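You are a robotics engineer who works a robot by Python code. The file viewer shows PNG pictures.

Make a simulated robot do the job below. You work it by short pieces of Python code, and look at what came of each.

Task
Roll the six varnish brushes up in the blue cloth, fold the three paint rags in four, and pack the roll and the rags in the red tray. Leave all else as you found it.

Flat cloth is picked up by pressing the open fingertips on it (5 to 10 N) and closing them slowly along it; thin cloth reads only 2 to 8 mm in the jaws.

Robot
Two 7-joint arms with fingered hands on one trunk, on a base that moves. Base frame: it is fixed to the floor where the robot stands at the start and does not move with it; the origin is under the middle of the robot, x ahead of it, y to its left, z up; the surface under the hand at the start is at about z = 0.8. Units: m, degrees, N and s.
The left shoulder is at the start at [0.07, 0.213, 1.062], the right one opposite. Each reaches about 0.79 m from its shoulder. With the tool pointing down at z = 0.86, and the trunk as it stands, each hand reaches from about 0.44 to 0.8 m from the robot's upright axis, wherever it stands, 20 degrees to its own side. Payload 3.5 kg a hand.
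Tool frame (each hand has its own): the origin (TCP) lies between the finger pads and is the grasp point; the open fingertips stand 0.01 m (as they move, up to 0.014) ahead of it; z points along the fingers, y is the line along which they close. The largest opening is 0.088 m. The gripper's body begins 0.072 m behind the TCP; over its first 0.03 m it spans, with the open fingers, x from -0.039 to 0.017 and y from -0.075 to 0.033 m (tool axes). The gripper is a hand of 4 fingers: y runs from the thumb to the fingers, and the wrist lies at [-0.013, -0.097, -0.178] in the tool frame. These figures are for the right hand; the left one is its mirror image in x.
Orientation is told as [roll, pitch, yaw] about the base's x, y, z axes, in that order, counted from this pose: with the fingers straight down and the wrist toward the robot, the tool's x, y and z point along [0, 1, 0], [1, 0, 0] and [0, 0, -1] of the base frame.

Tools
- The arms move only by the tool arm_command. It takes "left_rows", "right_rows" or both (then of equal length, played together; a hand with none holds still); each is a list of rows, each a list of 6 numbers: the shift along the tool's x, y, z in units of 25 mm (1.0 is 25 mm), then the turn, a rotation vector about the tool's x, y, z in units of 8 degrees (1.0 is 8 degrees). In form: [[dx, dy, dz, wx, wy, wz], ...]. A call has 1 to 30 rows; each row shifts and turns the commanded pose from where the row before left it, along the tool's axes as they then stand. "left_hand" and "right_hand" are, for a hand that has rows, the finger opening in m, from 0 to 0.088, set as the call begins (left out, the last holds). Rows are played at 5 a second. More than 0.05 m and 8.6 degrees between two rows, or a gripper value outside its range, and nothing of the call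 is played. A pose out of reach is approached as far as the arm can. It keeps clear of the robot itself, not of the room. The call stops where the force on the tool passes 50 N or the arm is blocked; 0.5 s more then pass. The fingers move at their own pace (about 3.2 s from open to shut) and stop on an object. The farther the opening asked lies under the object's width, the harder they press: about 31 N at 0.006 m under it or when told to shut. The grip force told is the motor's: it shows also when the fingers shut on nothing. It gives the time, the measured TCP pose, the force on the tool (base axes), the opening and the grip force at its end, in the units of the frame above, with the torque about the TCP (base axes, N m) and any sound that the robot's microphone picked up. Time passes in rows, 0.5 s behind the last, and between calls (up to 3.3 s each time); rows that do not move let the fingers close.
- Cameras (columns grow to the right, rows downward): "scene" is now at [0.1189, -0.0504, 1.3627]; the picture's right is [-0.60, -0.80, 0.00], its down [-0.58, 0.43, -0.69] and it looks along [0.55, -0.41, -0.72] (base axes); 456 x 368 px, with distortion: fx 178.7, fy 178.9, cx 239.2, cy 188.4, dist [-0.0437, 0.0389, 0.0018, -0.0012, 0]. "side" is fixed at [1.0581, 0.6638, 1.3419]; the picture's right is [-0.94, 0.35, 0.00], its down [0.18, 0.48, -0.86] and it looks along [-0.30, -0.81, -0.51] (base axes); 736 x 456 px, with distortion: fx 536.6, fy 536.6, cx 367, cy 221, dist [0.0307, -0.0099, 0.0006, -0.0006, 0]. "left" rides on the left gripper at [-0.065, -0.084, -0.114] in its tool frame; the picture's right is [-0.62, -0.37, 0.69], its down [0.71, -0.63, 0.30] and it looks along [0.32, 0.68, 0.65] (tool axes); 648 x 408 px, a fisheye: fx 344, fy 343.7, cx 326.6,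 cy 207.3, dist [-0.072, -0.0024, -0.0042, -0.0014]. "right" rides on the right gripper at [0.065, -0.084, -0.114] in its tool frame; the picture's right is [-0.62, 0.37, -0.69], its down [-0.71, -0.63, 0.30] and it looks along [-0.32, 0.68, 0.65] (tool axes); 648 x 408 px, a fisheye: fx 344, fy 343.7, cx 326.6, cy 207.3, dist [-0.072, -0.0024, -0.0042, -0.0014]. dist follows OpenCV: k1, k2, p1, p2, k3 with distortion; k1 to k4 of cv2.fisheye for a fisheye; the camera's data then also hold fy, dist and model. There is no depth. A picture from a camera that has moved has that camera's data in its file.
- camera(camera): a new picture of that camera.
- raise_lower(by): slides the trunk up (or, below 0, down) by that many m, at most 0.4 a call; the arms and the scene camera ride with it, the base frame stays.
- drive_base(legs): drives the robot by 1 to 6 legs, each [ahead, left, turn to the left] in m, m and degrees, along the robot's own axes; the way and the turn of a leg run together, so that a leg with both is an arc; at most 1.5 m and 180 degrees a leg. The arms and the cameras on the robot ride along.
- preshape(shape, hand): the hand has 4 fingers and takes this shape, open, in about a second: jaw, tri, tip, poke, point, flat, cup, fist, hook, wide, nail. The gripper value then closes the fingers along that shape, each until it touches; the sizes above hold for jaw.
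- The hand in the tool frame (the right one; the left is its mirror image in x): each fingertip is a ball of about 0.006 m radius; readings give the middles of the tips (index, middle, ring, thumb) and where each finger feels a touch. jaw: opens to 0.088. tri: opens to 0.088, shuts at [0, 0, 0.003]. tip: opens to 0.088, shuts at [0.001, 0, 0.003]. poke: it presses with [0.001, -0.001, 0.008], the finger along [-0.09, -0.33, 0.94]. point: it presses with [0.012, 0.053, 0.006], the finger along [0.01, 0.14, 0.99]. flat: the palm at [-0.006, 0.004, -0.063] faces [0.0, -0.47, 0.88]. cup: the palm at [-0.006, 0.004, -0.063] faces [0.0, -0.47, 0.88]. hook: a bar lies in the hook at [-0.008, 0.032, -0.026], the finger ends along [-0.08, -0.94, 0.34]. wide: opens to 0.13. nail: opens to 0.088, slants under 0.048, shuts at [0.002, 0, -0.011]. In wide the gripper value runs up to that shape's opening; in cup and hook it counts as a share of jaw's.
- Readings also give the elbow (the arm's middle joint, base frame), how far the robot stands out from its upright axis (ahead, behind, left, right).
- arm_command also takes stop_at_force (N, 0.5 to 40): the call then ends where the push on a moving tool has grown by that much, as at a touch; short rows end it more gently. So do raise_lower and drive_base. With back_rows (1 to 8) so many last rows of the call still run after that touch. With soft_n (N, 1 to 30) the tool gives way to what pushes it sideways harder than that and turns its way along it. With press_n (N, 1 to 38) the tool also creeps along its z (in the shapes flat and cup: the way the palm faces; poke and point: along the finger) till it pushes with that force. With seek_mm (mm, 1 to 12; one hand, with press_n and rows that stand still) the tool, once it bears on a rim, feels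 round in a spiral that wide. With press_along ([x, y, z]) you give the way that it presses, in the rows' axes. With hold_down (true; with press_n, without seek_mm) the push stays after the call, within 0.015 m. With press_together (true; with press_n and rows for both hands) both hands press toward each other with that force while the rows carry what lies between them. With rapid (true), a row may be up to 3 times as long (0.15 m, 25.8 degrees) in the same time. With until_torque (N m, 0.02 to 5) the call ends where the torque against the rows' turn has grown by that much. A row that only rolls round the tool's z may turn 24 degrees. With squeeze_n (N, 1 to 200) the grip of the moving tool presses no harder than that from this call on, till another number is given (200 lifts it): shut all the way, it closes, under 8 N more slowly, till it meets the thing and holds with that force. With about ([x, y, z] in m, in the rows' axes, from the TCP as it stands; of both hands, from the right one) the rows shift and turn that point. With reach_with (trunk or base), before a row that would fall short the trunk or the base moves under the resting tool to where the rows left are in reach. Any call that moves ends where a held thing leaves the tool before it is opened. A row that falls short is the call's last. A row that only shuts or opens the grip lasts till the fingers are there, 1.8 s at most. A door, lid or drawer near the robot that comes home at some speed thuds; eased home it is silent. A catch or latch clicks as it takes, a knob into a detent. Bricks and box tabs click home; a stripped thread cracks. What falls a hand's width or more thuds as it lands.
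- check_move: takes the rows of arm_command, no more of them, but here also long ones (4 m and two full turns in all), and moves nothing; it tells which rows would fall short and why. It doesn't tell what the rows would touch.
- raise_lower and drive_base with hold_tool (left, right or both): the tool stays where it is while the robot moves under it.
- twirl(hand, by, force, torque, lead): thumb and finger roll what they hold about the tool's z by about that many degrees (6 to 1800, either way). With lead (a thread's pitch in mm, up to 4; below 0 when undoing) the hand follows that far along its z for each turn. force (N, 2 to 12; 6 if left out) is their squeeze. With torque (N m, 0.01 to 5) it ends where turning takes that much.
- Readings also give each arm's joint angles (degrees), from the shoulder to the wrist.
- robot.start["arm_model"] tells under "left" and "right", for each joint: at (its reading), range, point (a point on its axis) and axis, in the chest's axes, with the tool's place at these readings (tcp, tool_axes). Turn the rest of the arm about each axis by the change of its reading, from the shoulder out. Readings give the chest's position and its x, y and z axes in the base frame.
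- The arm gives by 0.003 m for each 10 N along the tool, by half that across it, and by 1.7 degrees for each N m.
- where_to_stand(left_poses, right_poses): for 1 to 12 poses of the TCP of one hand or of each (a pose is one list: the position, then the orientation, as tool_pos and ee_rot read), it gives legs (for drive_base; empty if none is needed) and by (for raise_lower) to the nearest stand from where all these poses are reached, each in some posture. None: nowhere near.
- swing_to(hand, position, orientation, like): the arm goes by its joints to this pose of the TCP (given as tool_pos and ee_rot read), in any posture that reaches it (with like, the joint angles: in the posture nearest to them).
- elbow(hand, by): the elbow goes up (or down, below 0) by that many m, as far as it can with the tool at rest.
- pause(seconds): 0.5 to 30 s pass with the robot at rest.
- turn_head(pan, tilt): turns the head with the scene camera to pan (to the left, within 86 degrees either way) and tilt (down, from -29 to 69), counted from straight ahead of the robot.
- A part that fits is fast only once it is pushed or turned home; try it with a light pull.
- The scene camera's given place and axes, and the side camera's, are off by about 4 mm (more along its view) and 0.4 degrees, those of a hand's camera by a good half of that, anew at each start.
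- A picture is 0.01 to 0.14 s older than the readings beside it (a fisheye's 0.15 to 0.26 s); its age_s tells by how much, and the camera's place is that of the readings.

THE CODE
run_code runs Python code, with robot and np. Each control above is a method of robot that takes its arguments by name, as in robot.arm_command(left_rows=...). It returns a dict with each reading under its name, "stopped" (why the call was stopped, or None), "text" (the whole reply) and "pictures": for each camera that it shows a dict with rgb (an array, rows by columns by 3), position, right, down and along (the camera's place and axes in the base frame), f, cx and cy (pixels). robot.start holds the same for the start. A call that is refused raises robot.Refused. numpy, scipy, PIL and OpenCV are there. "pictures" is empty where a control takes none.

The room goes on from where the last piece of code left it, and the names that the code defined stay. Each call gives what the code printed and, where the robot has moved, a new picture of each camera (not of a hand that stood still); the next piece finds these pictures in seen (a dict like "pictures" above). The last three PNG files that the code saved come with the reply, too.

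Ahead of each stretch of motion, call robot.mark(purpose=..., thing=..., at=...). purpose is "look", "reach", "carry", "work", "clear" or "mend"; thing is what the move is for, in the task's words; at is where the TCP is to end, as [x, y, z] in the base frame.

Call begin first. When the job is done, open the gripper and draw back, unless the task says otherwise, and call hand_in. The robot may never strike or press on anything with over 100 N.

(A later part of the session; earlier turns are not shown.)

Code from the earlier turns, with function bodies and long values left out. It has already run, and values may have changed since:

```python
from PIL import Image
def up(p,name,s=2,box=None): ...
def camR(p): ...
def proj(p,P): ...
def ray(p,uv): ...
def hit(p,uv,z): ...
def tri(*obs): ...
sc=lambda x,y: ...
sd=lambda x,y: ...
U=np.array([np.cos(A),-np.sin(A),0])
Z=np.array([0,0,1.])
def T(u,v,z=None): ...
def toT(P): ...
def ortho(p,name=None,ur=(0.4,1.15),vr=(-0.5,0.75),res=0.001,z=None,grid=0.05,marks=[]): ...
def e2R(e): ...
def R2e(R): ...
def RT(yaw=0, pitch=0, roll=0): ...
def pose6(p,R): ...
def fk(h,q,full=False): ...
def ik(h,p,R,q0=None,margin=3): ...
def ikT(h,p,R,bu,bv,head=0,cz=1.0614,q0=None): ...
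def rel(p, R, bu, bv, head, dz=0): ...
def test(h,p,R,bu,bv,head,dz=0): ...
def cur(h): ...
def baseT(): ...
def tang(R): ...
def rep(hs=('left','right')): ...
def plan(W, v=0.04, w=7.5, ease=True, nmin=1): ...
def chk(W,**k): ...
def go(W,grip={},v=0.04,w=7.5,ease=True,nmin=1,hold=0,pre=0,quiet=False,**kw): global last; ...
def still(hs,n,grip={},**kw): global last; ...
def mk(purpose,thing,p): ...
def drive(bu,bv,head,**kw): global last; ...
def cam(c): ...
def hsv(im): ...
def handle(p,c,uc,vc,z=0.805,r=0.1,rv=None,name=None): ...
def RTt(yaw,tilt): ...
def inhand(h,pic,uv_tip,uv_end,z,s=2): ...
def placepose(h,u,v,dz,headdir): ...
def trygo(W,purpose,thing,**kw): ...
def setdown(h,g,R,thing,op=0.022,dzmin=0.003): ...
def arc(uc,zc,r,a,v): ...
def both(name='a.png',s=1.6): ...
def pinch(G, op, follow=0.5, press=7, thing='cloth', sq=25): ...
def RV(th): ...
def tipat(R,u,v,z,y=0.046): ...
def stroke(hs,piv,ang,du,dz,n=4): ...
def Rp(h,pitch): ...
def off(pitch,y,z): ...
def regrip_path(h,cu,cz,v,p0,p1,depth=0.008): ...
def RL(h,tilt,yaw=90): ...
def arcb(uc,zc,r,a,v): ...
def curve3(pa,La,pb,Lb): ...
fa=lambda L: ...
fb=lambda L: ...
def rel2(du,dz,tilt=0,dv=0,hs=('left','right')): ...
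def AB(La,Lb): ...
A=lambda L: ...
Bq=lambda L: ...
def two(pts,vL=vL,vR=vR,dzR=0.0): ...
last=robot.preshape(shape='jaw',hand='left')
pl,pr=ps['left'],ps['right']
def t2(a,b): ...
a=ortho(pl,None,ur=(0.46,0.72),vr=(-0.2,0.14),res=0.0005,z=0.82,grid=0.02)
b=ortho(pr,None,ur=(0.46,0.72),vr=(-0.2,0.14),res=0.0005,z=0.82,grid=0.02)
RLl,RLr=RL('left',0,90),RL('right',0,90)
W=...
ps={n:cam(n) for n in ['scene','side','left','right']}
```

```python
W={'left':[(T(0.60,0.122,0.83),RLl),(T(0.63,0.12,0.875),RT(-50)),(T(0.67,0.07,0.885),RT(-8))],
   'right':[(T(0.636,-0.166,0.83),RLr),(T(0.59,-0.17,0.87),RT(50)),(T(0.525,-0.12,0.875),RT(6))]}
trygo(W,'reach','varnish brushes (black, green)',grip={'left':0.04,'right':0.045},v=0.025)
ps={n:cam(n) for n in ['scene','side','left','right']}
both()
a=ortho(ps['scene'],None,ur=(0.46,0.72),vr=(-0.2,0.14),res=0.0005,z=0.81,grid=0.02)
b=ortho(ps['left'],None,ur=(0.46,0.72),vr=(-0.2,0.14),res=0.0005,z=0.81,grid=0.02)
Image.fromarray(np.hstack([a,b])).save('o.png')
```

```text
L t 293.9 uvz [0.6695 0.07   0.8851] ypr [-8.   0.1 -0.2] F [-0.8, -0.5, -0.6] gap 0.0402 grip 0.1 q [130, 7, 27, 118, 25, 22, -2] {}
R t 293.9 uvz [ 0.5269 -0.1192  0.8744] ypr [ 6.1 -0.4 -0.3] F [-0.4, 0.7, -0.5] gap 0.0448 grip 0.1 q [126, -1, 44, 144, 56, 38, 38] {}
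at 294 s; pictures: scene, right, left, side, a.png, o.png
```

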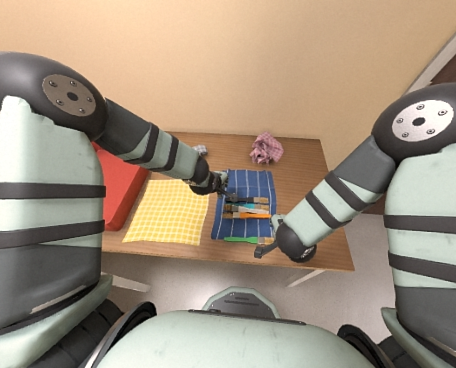

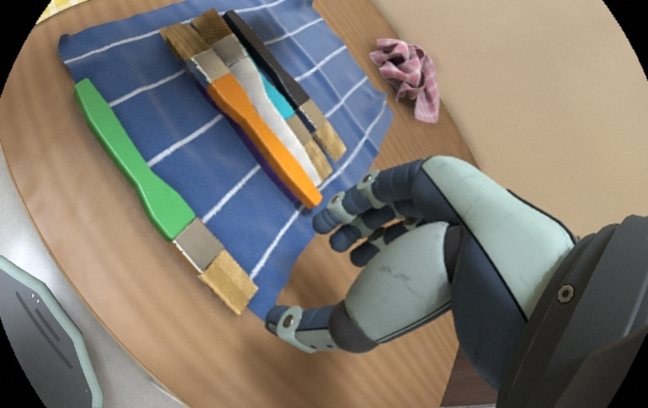

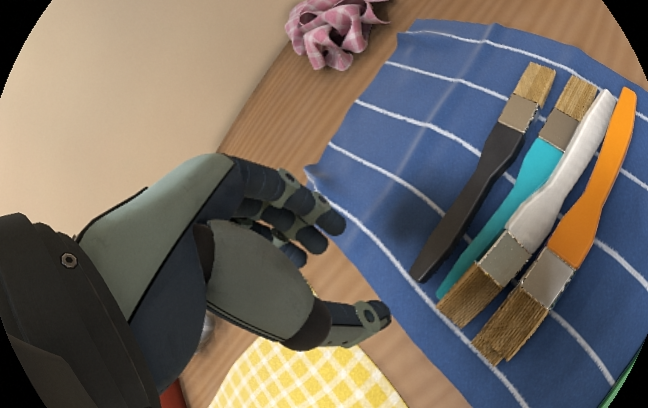

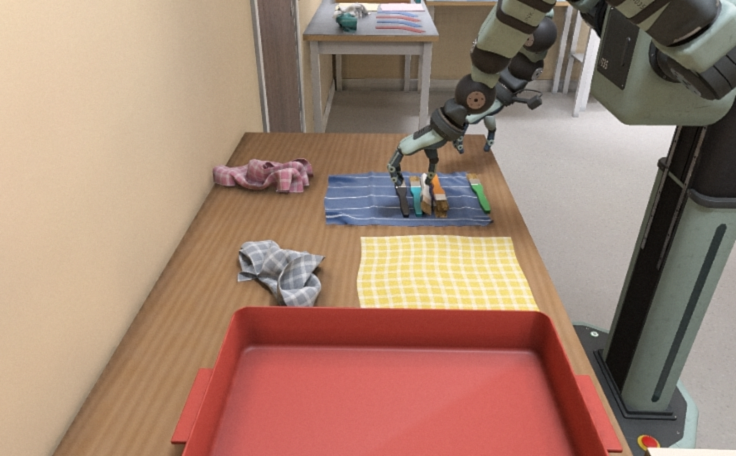

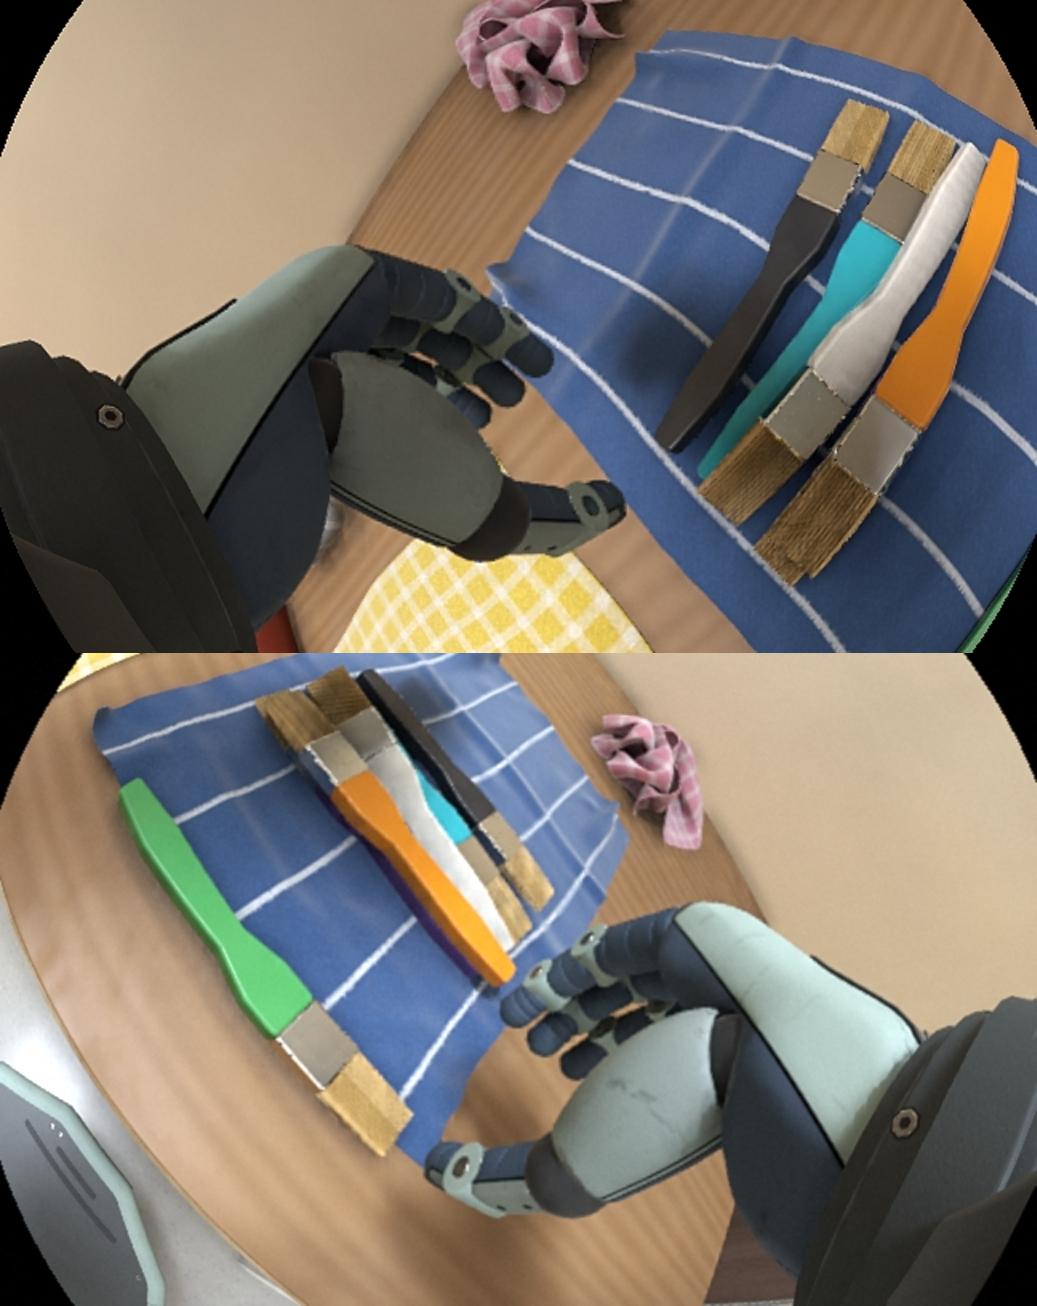

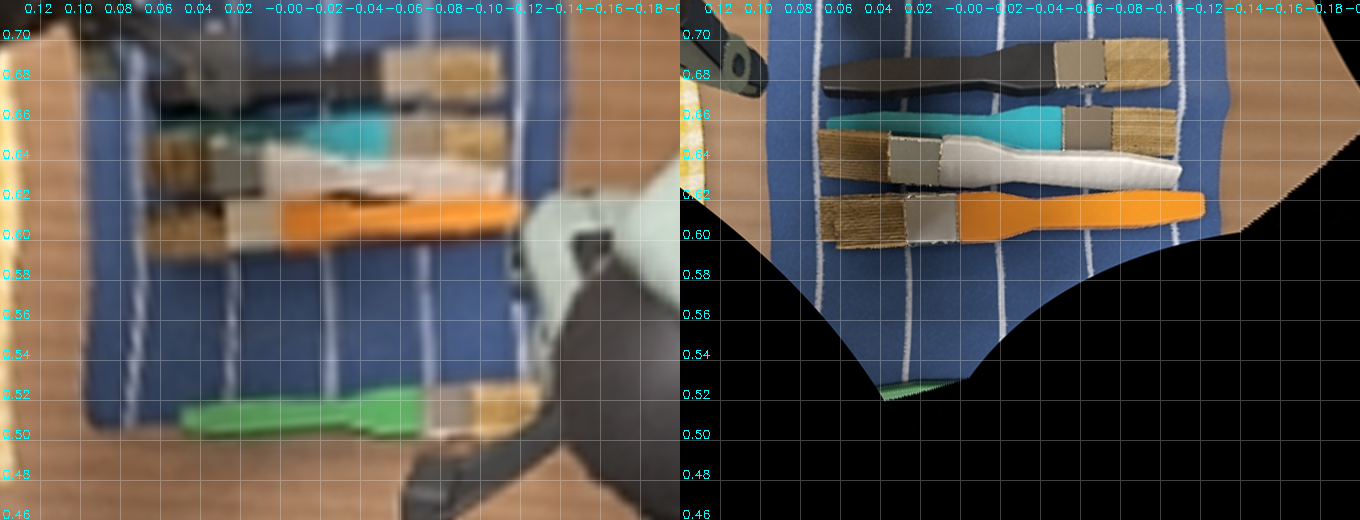

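```python
pl,pr=ps['left'],ps['right']
for n,a,b in [('black h',(665,435),(366,673)),('black ferr',(818,205),(484,826)),('teal ferr',(881,232),(467,843)),('orange ferr',(900,413),(349,782)),('white ferr',(830,385),(378,757)),('orange h',(1006,143),(505,975)),('white b',(718,508),(325,676))]:
    print(n,t2(a,b))
Rb=RT(3)
g=T(0.6865,0.0,0.8105)
W={'left':[(T(0.684,0.012,0.85),Rb),(g+Z*0.012,Rb)],'right':[(T(0.523,-0.125,0.868),RT(5)),(T(0.52,-0.13,0.862),RT(4))]}
trygo(W,'reach','black varnish brush',grip={'left':0.026,'right':0.032},v=[0.018,0.012])
both()
```

```text
black h (array([0.6848, 0.065 , 0.8064]), array([0.002, 0.002]))
black ferr (array([ 0.6956, -0.0541,  0.7979]), array([0.0032, 0.0032]))
teal ferr (array([ 0.6586, -0.0556,  0.8087]), array([0.0048, 0.0048]))
orange ferr (array([ 0.6106, -0.0013,  0.8157]), array([0.0031, 0.0031]))
white ferr (array([0.6401, 0.0064, 0.8125]), array([0.0036, 0.0036]))
orange h (array([ 0.6182, -0.1189,  0.8156]), array([0.0015, 0.0015]))
white b (array([0.6429, 0.0652, 0.8152]), array([0.0038, 0.0038]))
NOT MOVED: right hand would fall short: row 5 (row 5: joint 4 at its end (1 is at the shoulder); short by 0.004 m and 0.0 degrees; the last pose is in reach with the trunk moved by 0.05 m; with reach_with the robot looks for a place from which the rows are in reach)
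left fingertips at the last pose, as now bent (base frame): [[0.662, -0.265, 0.819], [0.667, -0.252, 0.819], [0.672, -0.239, 0.822], [0.614, -0.243, 0.82]]
right fingertips at the last pose, as now bent (base frame): [[0.462, -0.315, 0.86], [0.459, -0.329, 0.86], [0.455, -0.342, 0.863], [0.407, -0.303, 0.86]]
at 294 s; pictures: scene, side, a.png
```

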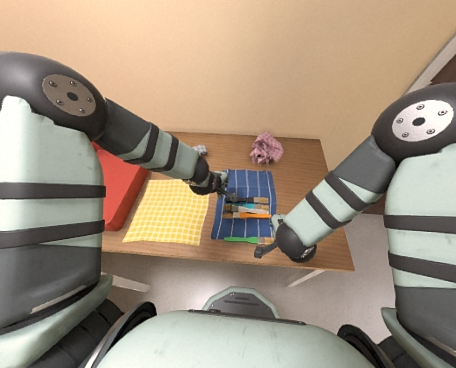

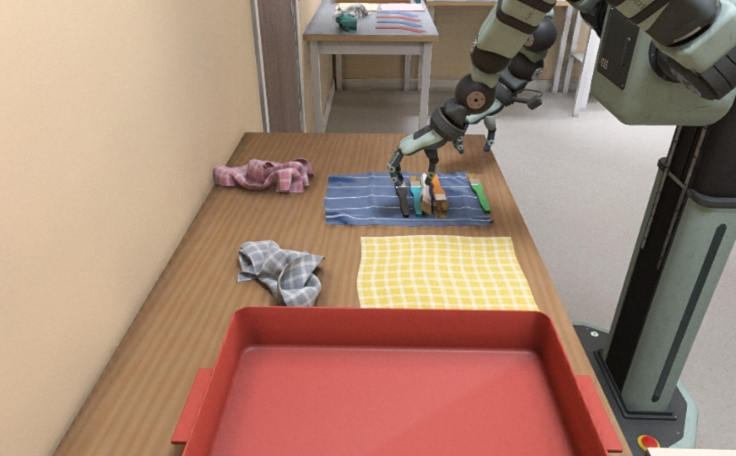

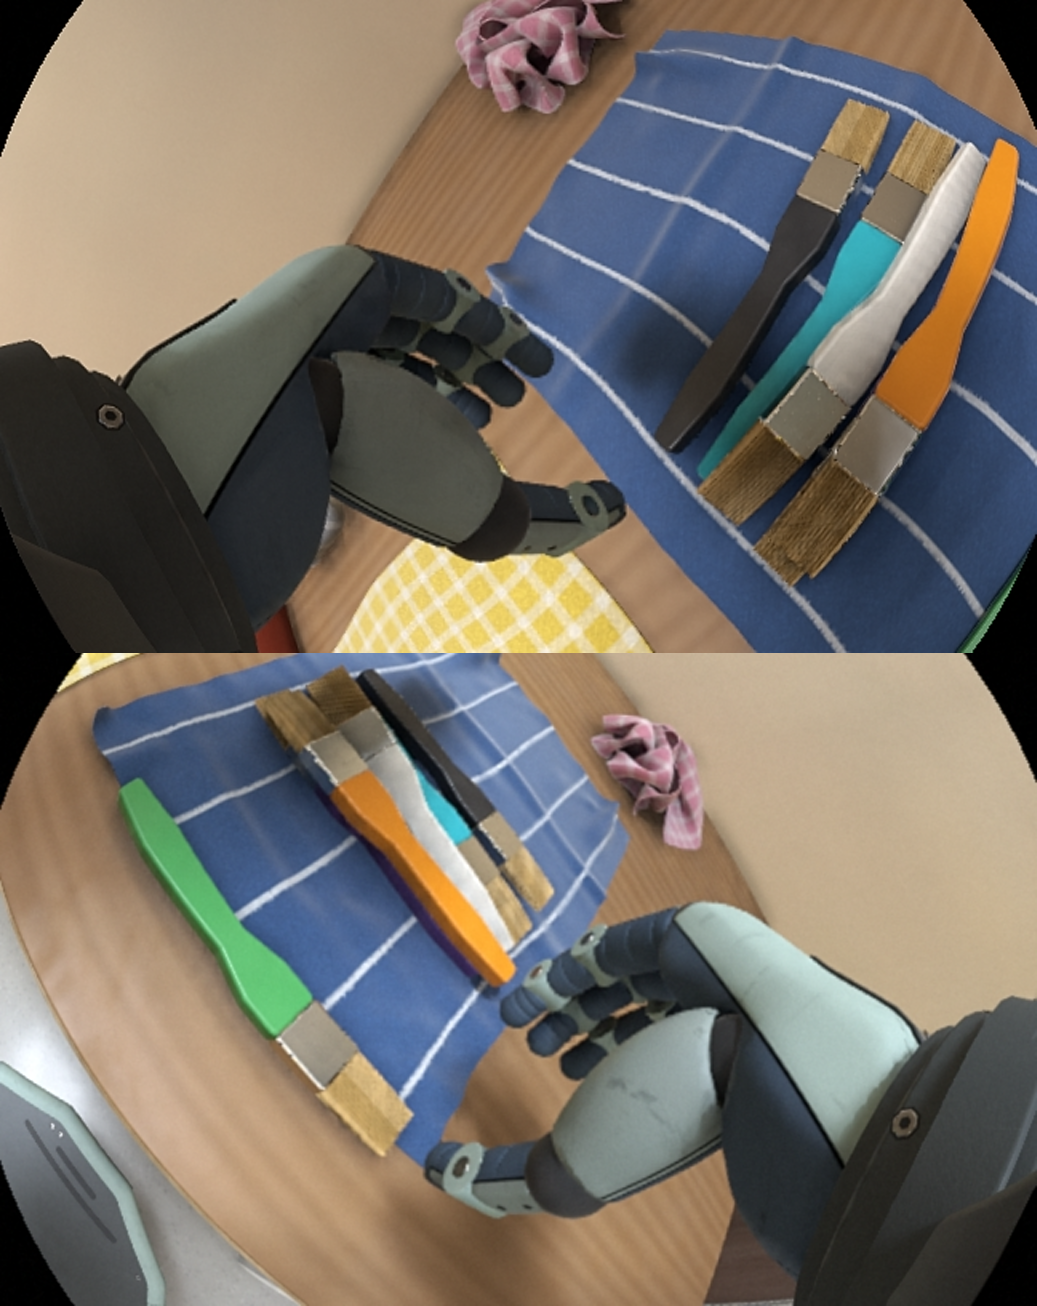

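```python
g=T(0.6875,0.0,0.8105)
W={'left':[(T(0.685,0.012,0.85),Rb),(g+Z*0.012,Rb)]}
trygo(W,'reach','black varnish brush',grip={'left':0.026},v=[0.018,0.012])
up(cam('left'),'l.png',3,(250,40,648,400))
chk({'right':[(T(0.52,-0.04,0.84),RT(3)),(T(0.518,-0.02,0.81),RT(3))]})
```

```text
L t 296.2 uvz [0.6882 0.0002 0.8219] ypr [ 2.9 -0.3  0.2] F [-0.6, -0.8, -0.6] gap 0.0252 grip 0.0 q [116, -10, 32, 100, 38, 19, 19] {}
4 rows: every row is in reach
right fingertips at the last pose, as now bent (base frame): [[0.501, -0.211, 0.808], [0.497, -0.225, 0.808], [0.493, -0.238, 0.811], [0.445, -0.198, 0.809]]
at 296 s; pictures: scene, left, side, l.png
```

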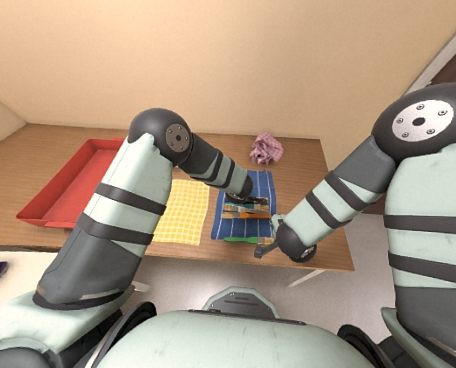

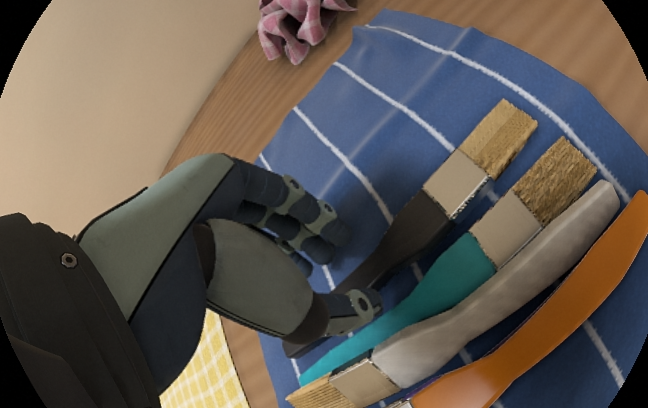

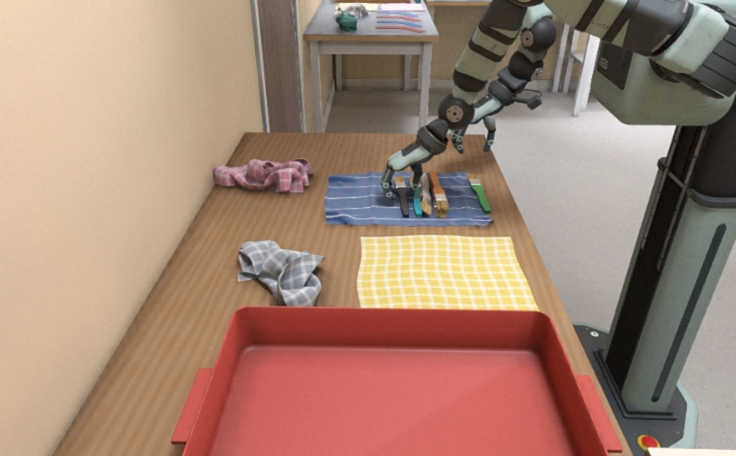

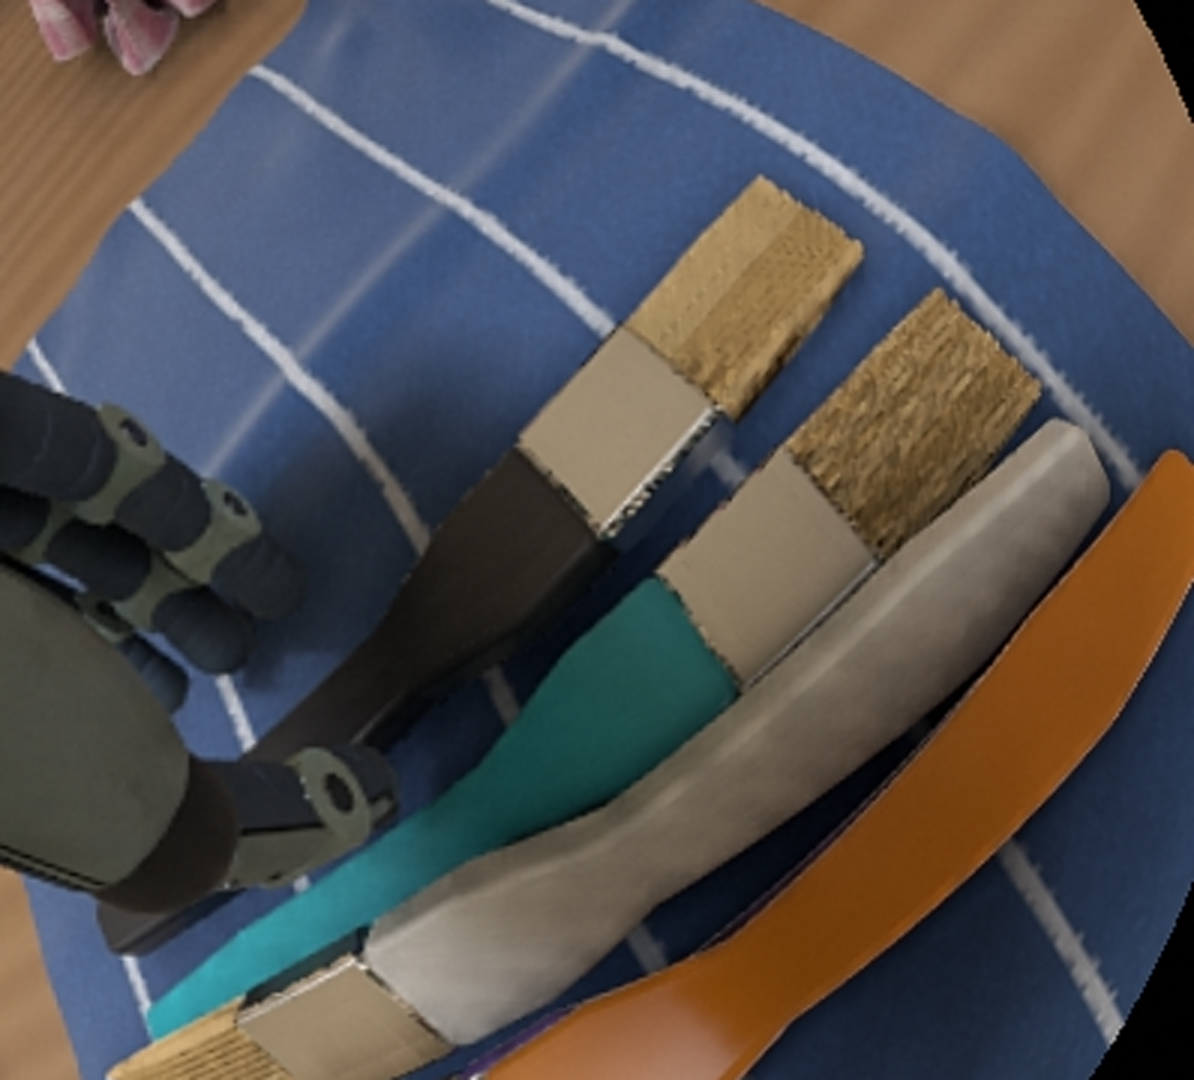

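```python
g=T(0.6878,-0.002,0.8102)
go({'left':[(g,Rb)]},v=0.004,stop_at_force=3,ease=False)
still(['left'],4,grip={'left':0.0},squeeze_n=10)
if last['left_gap' if 'left_gap' in last else [k for k in last if 'left' in k and ('gap' in k or 'open' in k)][0]]>0.008:
    W={'left':[(g+Z*0.025,Rb),(T(0.655,-0.002,0.847),RT(1)),(T(0.632,-0.002,0.842),RT(1))]}
    trygo(W,'carry','black varnish brush',v=0.014)
up(cam('left'),'l.png',3,(250,40,648,400))
up(cam('side'),'s.png',6,(370,150,510,240))
```

```text
L t 297.2 uvz [ 0.6882 -0.0017  0.8104] ypr [3.  0.2 0.2] F [-0.2, -0.6, -0.5] gap 0.0252 grip 0.0 q [114, -11, 32, 99, 38, 20, 20] {}
L t 299.0 uvz [ 0.688  -0.0018  0.8106] ypr [3.  0.2 0.2] F [-0.2, -0.7, -0.4] gap 0.0116 grip 10.1 q [114, -11, 32, 99, 38, 20, 20] {'left_touch': [[-0.0052, 0.0072, 0.003], [0.0093, 0.0048, 0.003], [0.0235, 0.0046, 0.002], [0.0, -0.009, 0.002]]}
L t 300.6 uvz [ 0.6321 -0.0017  0.842 ] ypr [ 1.1 -0.2 -0.2] F [-0.5, -0.6, -0.5] gap 0.0114 grip 9.8 q [122, -11, 37, 114, 42, 24, 28] {'left_touch': [[-0.0054, 0.0061, 0.0032], [0.0093, 0.0051, 0.0038], [0.023, 0.0036, 0.0028], [0.0006, -0.0092, 0.0024]]}
at 301 s; pictures: scene, left, side, l.png, s.png
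```

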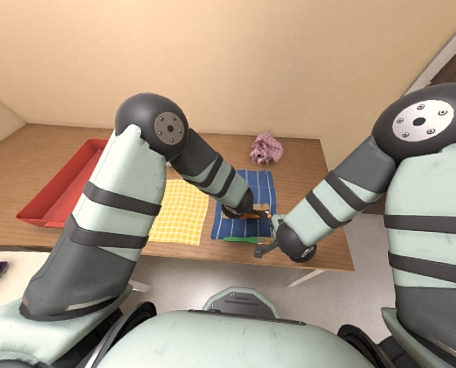

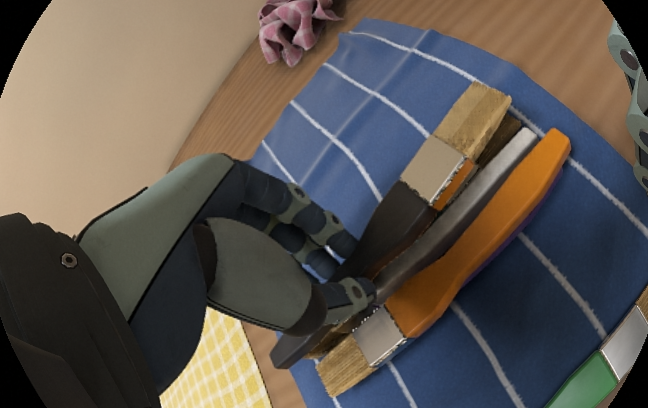

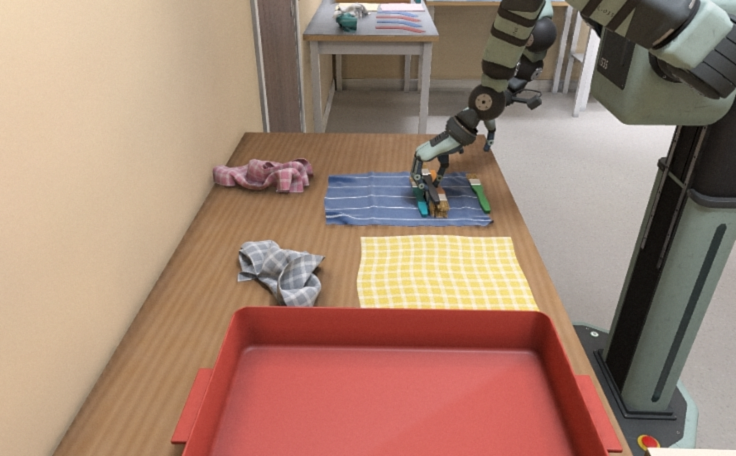

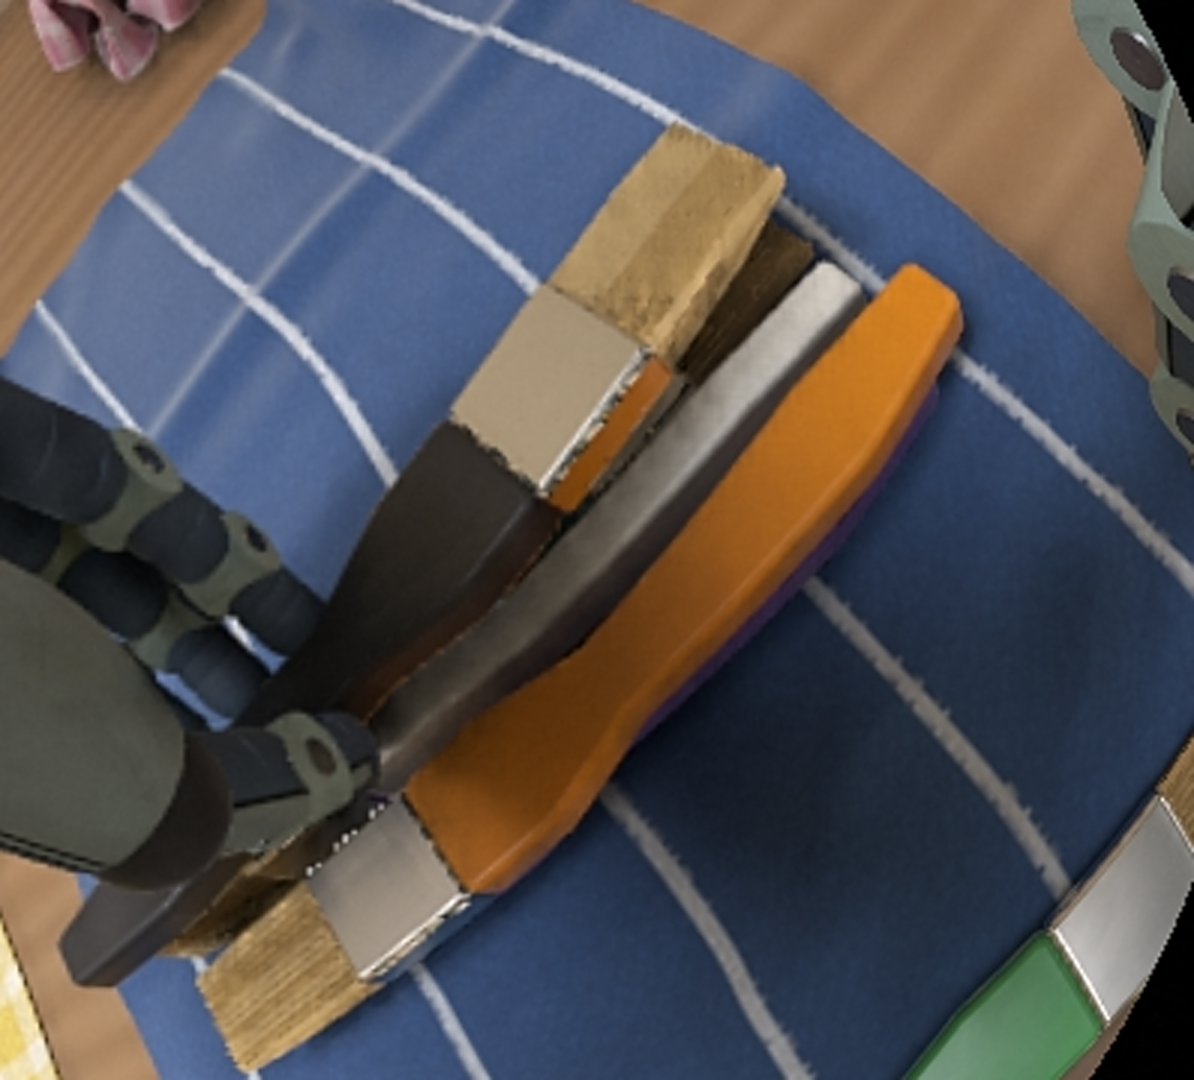

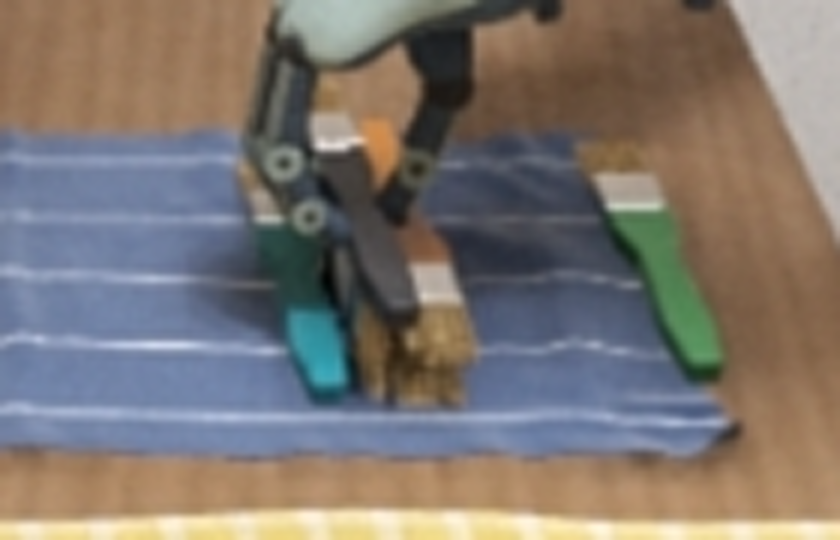

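```python
pl=cam('left');sd=cam('side')
a=ortho(pl,None,ur=(0.57,0.70),vr=(-0.14,0.10),res=0.0003,z=0.840,grid=0.02)
b=ortho(pl,None,ur=(0.57,0.70),vr=(-0.14,0.10),res=0.0003,z=0.816,grid=0.02)
c=ortho(sd,None,ur=(0.57,0.70),vr=(-0.14,0.10),res=0.0003,z=0.808,grid=0.02)
Image.fromarray(np.vstack([a,b,c])).save('o.png')
```

```text
at 301 s; pictures: o.png
```

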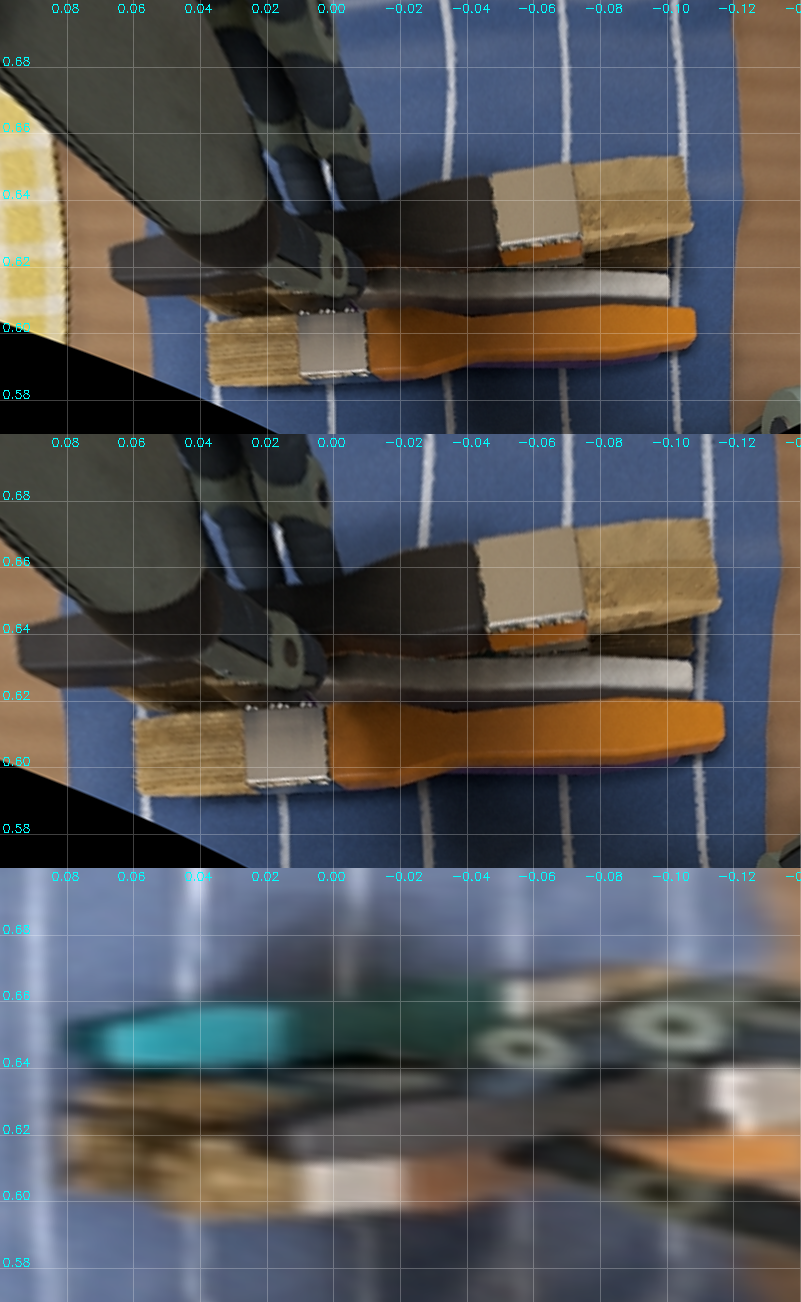

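```python
Rb2=RT(-2)
g=T(0.654,-0.002,0.8195)
mk('carry','black varnish brush',g)
go({'left':[(T(0.653,-0.002,0.834),Rb2),(g+Z*0.005,Rb2)]},v=0.01,quiet=True)
go({'left':[(g-Z*0.002,Rb2)]},v=0.003,stop_at_force=2,ease=False)
p,R=cur('left')
mk('clear','black varnish brush',p+Z*0.04)
go({'left':[(p+U*0.003,R),(p+U*0.004+Z*0.035,R)]},grip={'left':0.021},v=[0.001,0.014],ease=False)
up(cam('left'),'l.png',3,(250,40,648,400))
up(cam('side'),'s.png',6,(370,150,510,240))
```

```text
STOPPED: stopped in row 3 (left hand): the force on the tool changed by as much as was asked; the commanded pose now lies on the row's line, as far along as the tool got
L t 303.3 uvz [ 0.6539 -0.0024  0.8207] ypr [-2.1  0.1  0. ] F [-0.5, -0.5, -0.1] gap 0.0112 grip 10.2 q [118, -10, 33, 109, 37, 25, 20] {'left_touch': [[-0.0054, 0.0055, 0.0027], [0.0088, 0.005, 0.0021], [0.0229, 0.0044, 0.0018], [0.0007, -0.0096, 0.0018]]}
L t 304.9 uvz [ 0.6571 -0.0023  0.8556] ypr [-2.1  0.2  0. ] F [-0.5, -0.6, -0.3] gap 0.0212 grip 0.1 q [124, -8, 35, 111, 37, 21, 19] {}
at 305 s; pictures: scene, left, side, l.png, s.png
```

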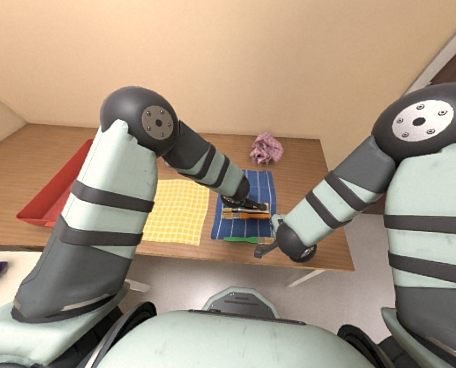

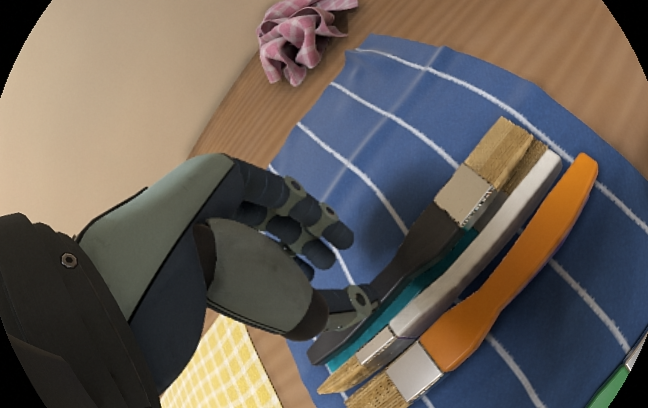

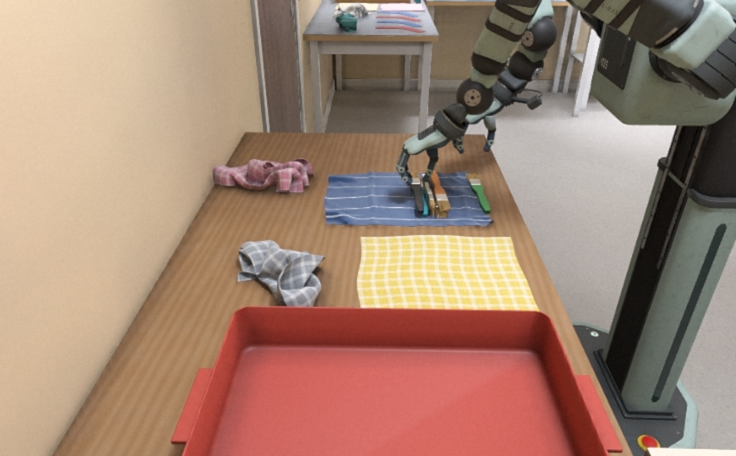

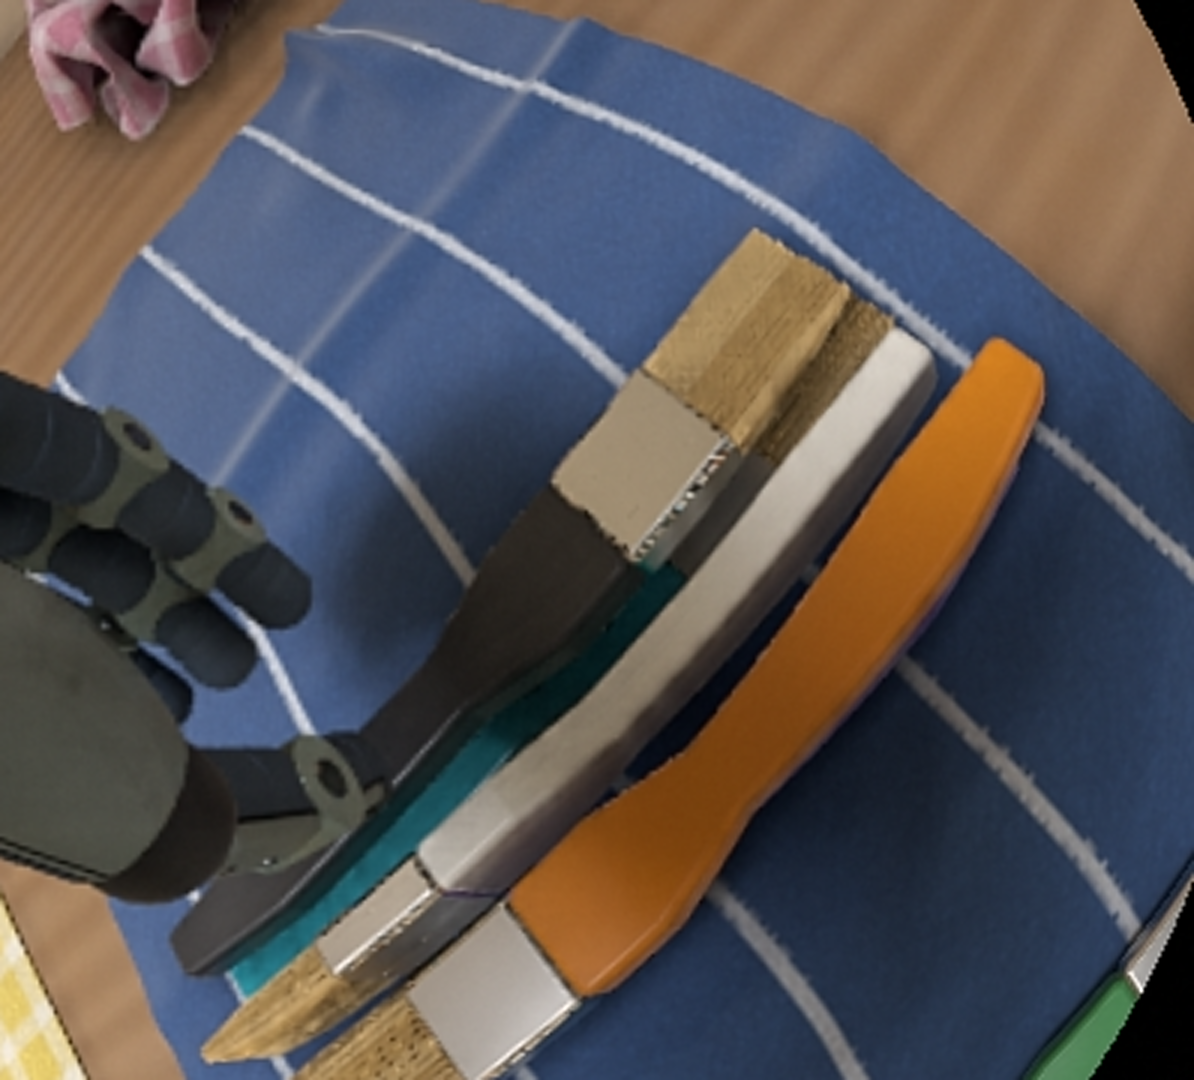

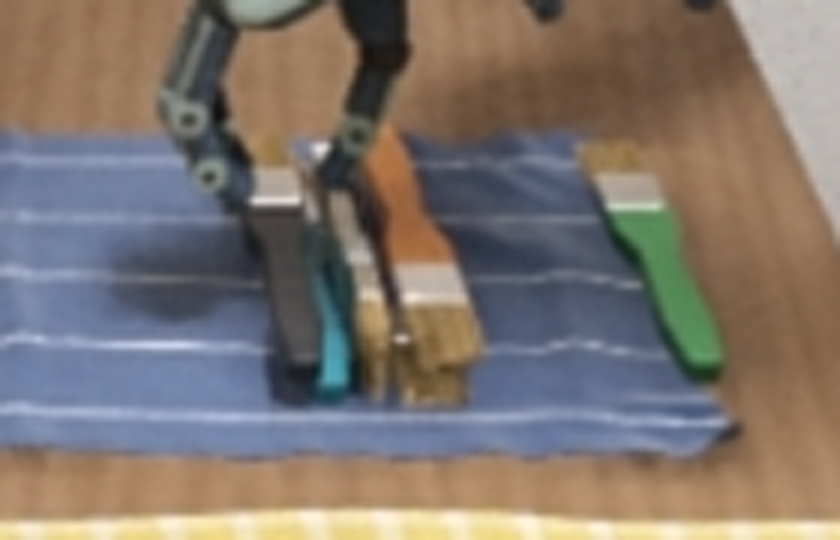

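```python
Rq=RT(2)
g=T(0.631,-0.015,0.8135)
mk('work','varnish brushes: press the pile together',g)
go({'left':[(T(0.636,-0.012,0.848),Rq),(T(0.632,-0.015,0.832),Rq),(g,Rq)]},grip={'left':0.084},v=[0.004,0.004,0.008],ease=False)
still(['left'],5,grip={'left':0.053},squeeze_n=4)
up(cam('left'),'l.png',3,(250,40,648,400))
up(cam('side'),'s.png',6,(370,150,510,240))
```

```text
L t 307.9 uvz [ 0.6317 -0.0149  0.8131] ypr [ 1.9 -0.2 -0.1] F [-0.4, -0.5, -0.4] gap 0.0808 grip 0.0 q [115, -12, 38, 109, 46, 25, 29] {}
L t 310.4 uvz [ 0.6319 -0.0149  0.8133] ypr [ 1.9 -0.1 -0.1] F [-0.3, -0.6, -0.6] gap 0.0552 grip 0.1 q [115, -12, 38, 109, 46, 26, 29] {'left_touch': [[-0.0075, 0.0286, 0.0039], None, None, None]}
at 311 s; pictures: scene, left, side, l.png, s.png
```

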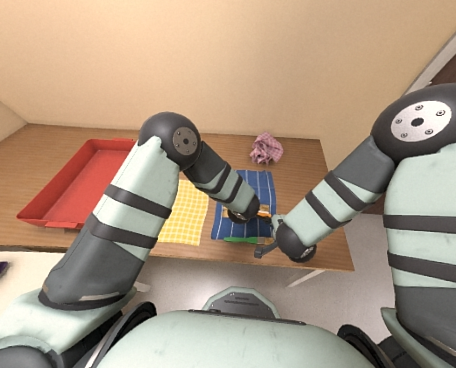

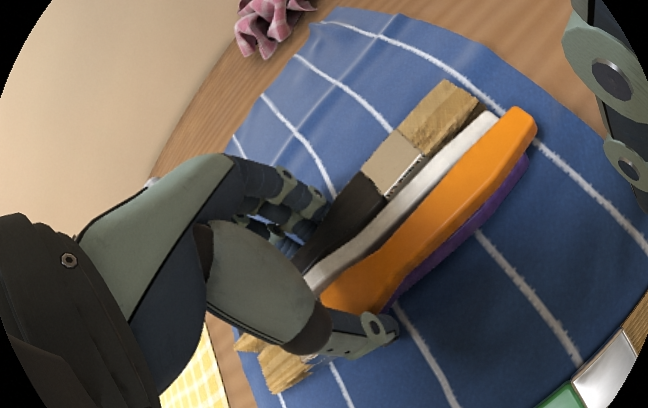

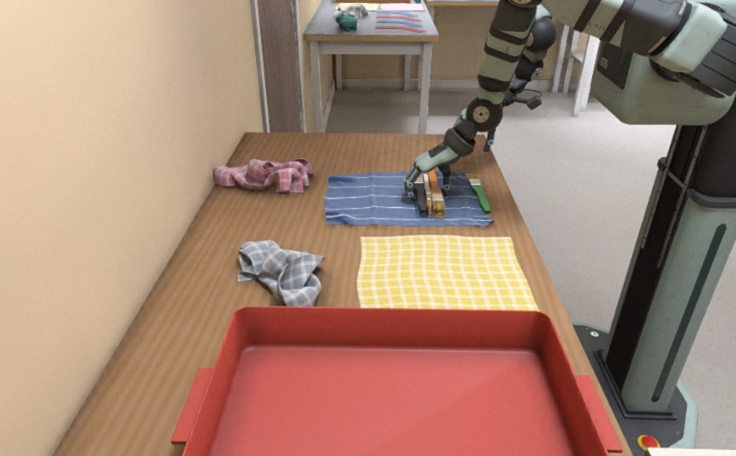

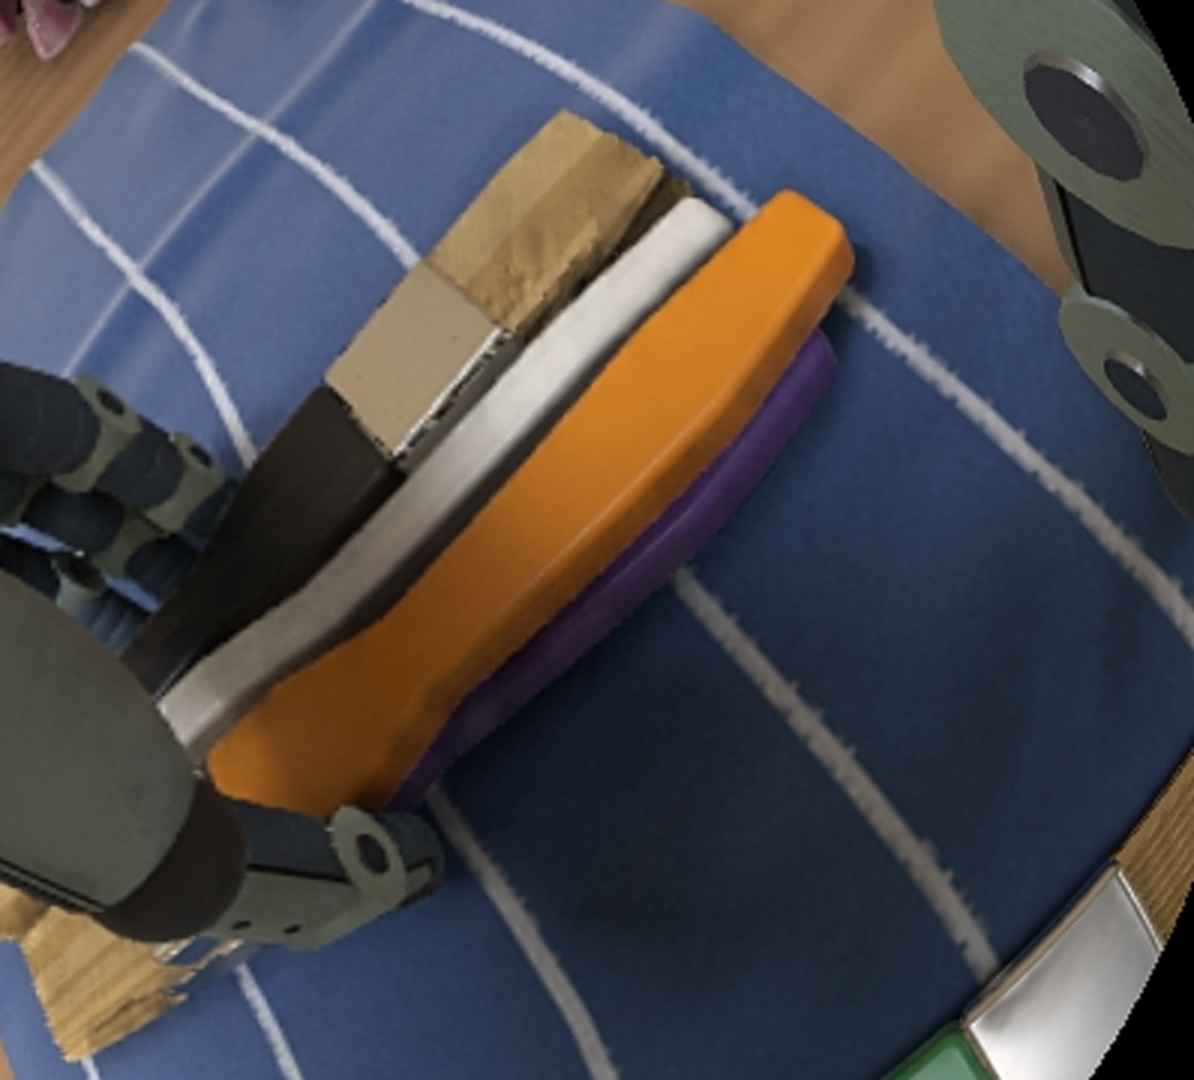

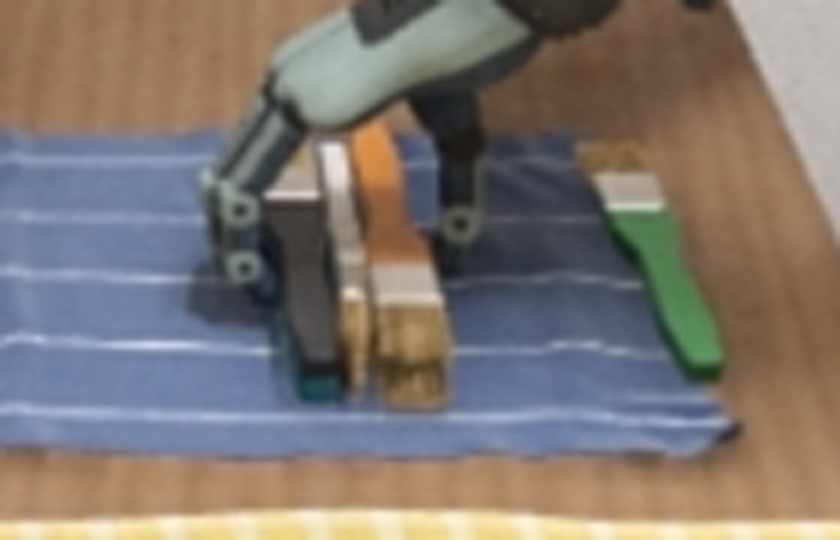

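```python
p,R=cur('left')
mk('clear','varnish brushes',p+Z*0.04)
go({'left':[(p+Z*0.003,R),(p+Z*0.04,R)]},grip={'left':0.068},v=[0.001,0.016],ease=False,quiet=True,squeeze_n=25)
Rg=RT(3)
W={'right':[(T(0.53,-0.10,0.865),RT(5)),(T(0.522,-0.04,0.845),Rg),(T(0.519,-0.022,0.824),Rg)],
   'left':[(T(0.63,0.05,0.875),RT(-25)),(T(0.59,0.11,0.885),RT(-60)),(T(0.55,0.125,0.885),RT(-88))]}
trygo(W,'reach','green varnish brush',grip={'right':0.03,'left':0.04},v=[0.025,0.025,0.02])
pr=cam('right')
ortho(pr,'o.png',ur=(0.48,0.68),vr=(-0.16,0.12),res=0.0003,z=0.807,grid=0.02)
both()
```

```text
R t 316.4 uvz [ 0.5188 -0.0212  0.8245] ypr [ 3.2  0.2 -0.2] F [-0.3, 0.6, 0.2] gap 0.03 grip 0.0 q [112, -20, 53, 126, 70, 32, 52] {}
L t 316.4 uvz [0.5492 0.1251 0.8842] ypr [-88.    0.3   0.1] F [-0.6, -0.8, -0.6] gap 0.04 grip 0.0 q [136, 34, 10, 124, -5, -18, -102] {}
at 316 s; pictures: scene, right, left, side, o.png, a.png
```

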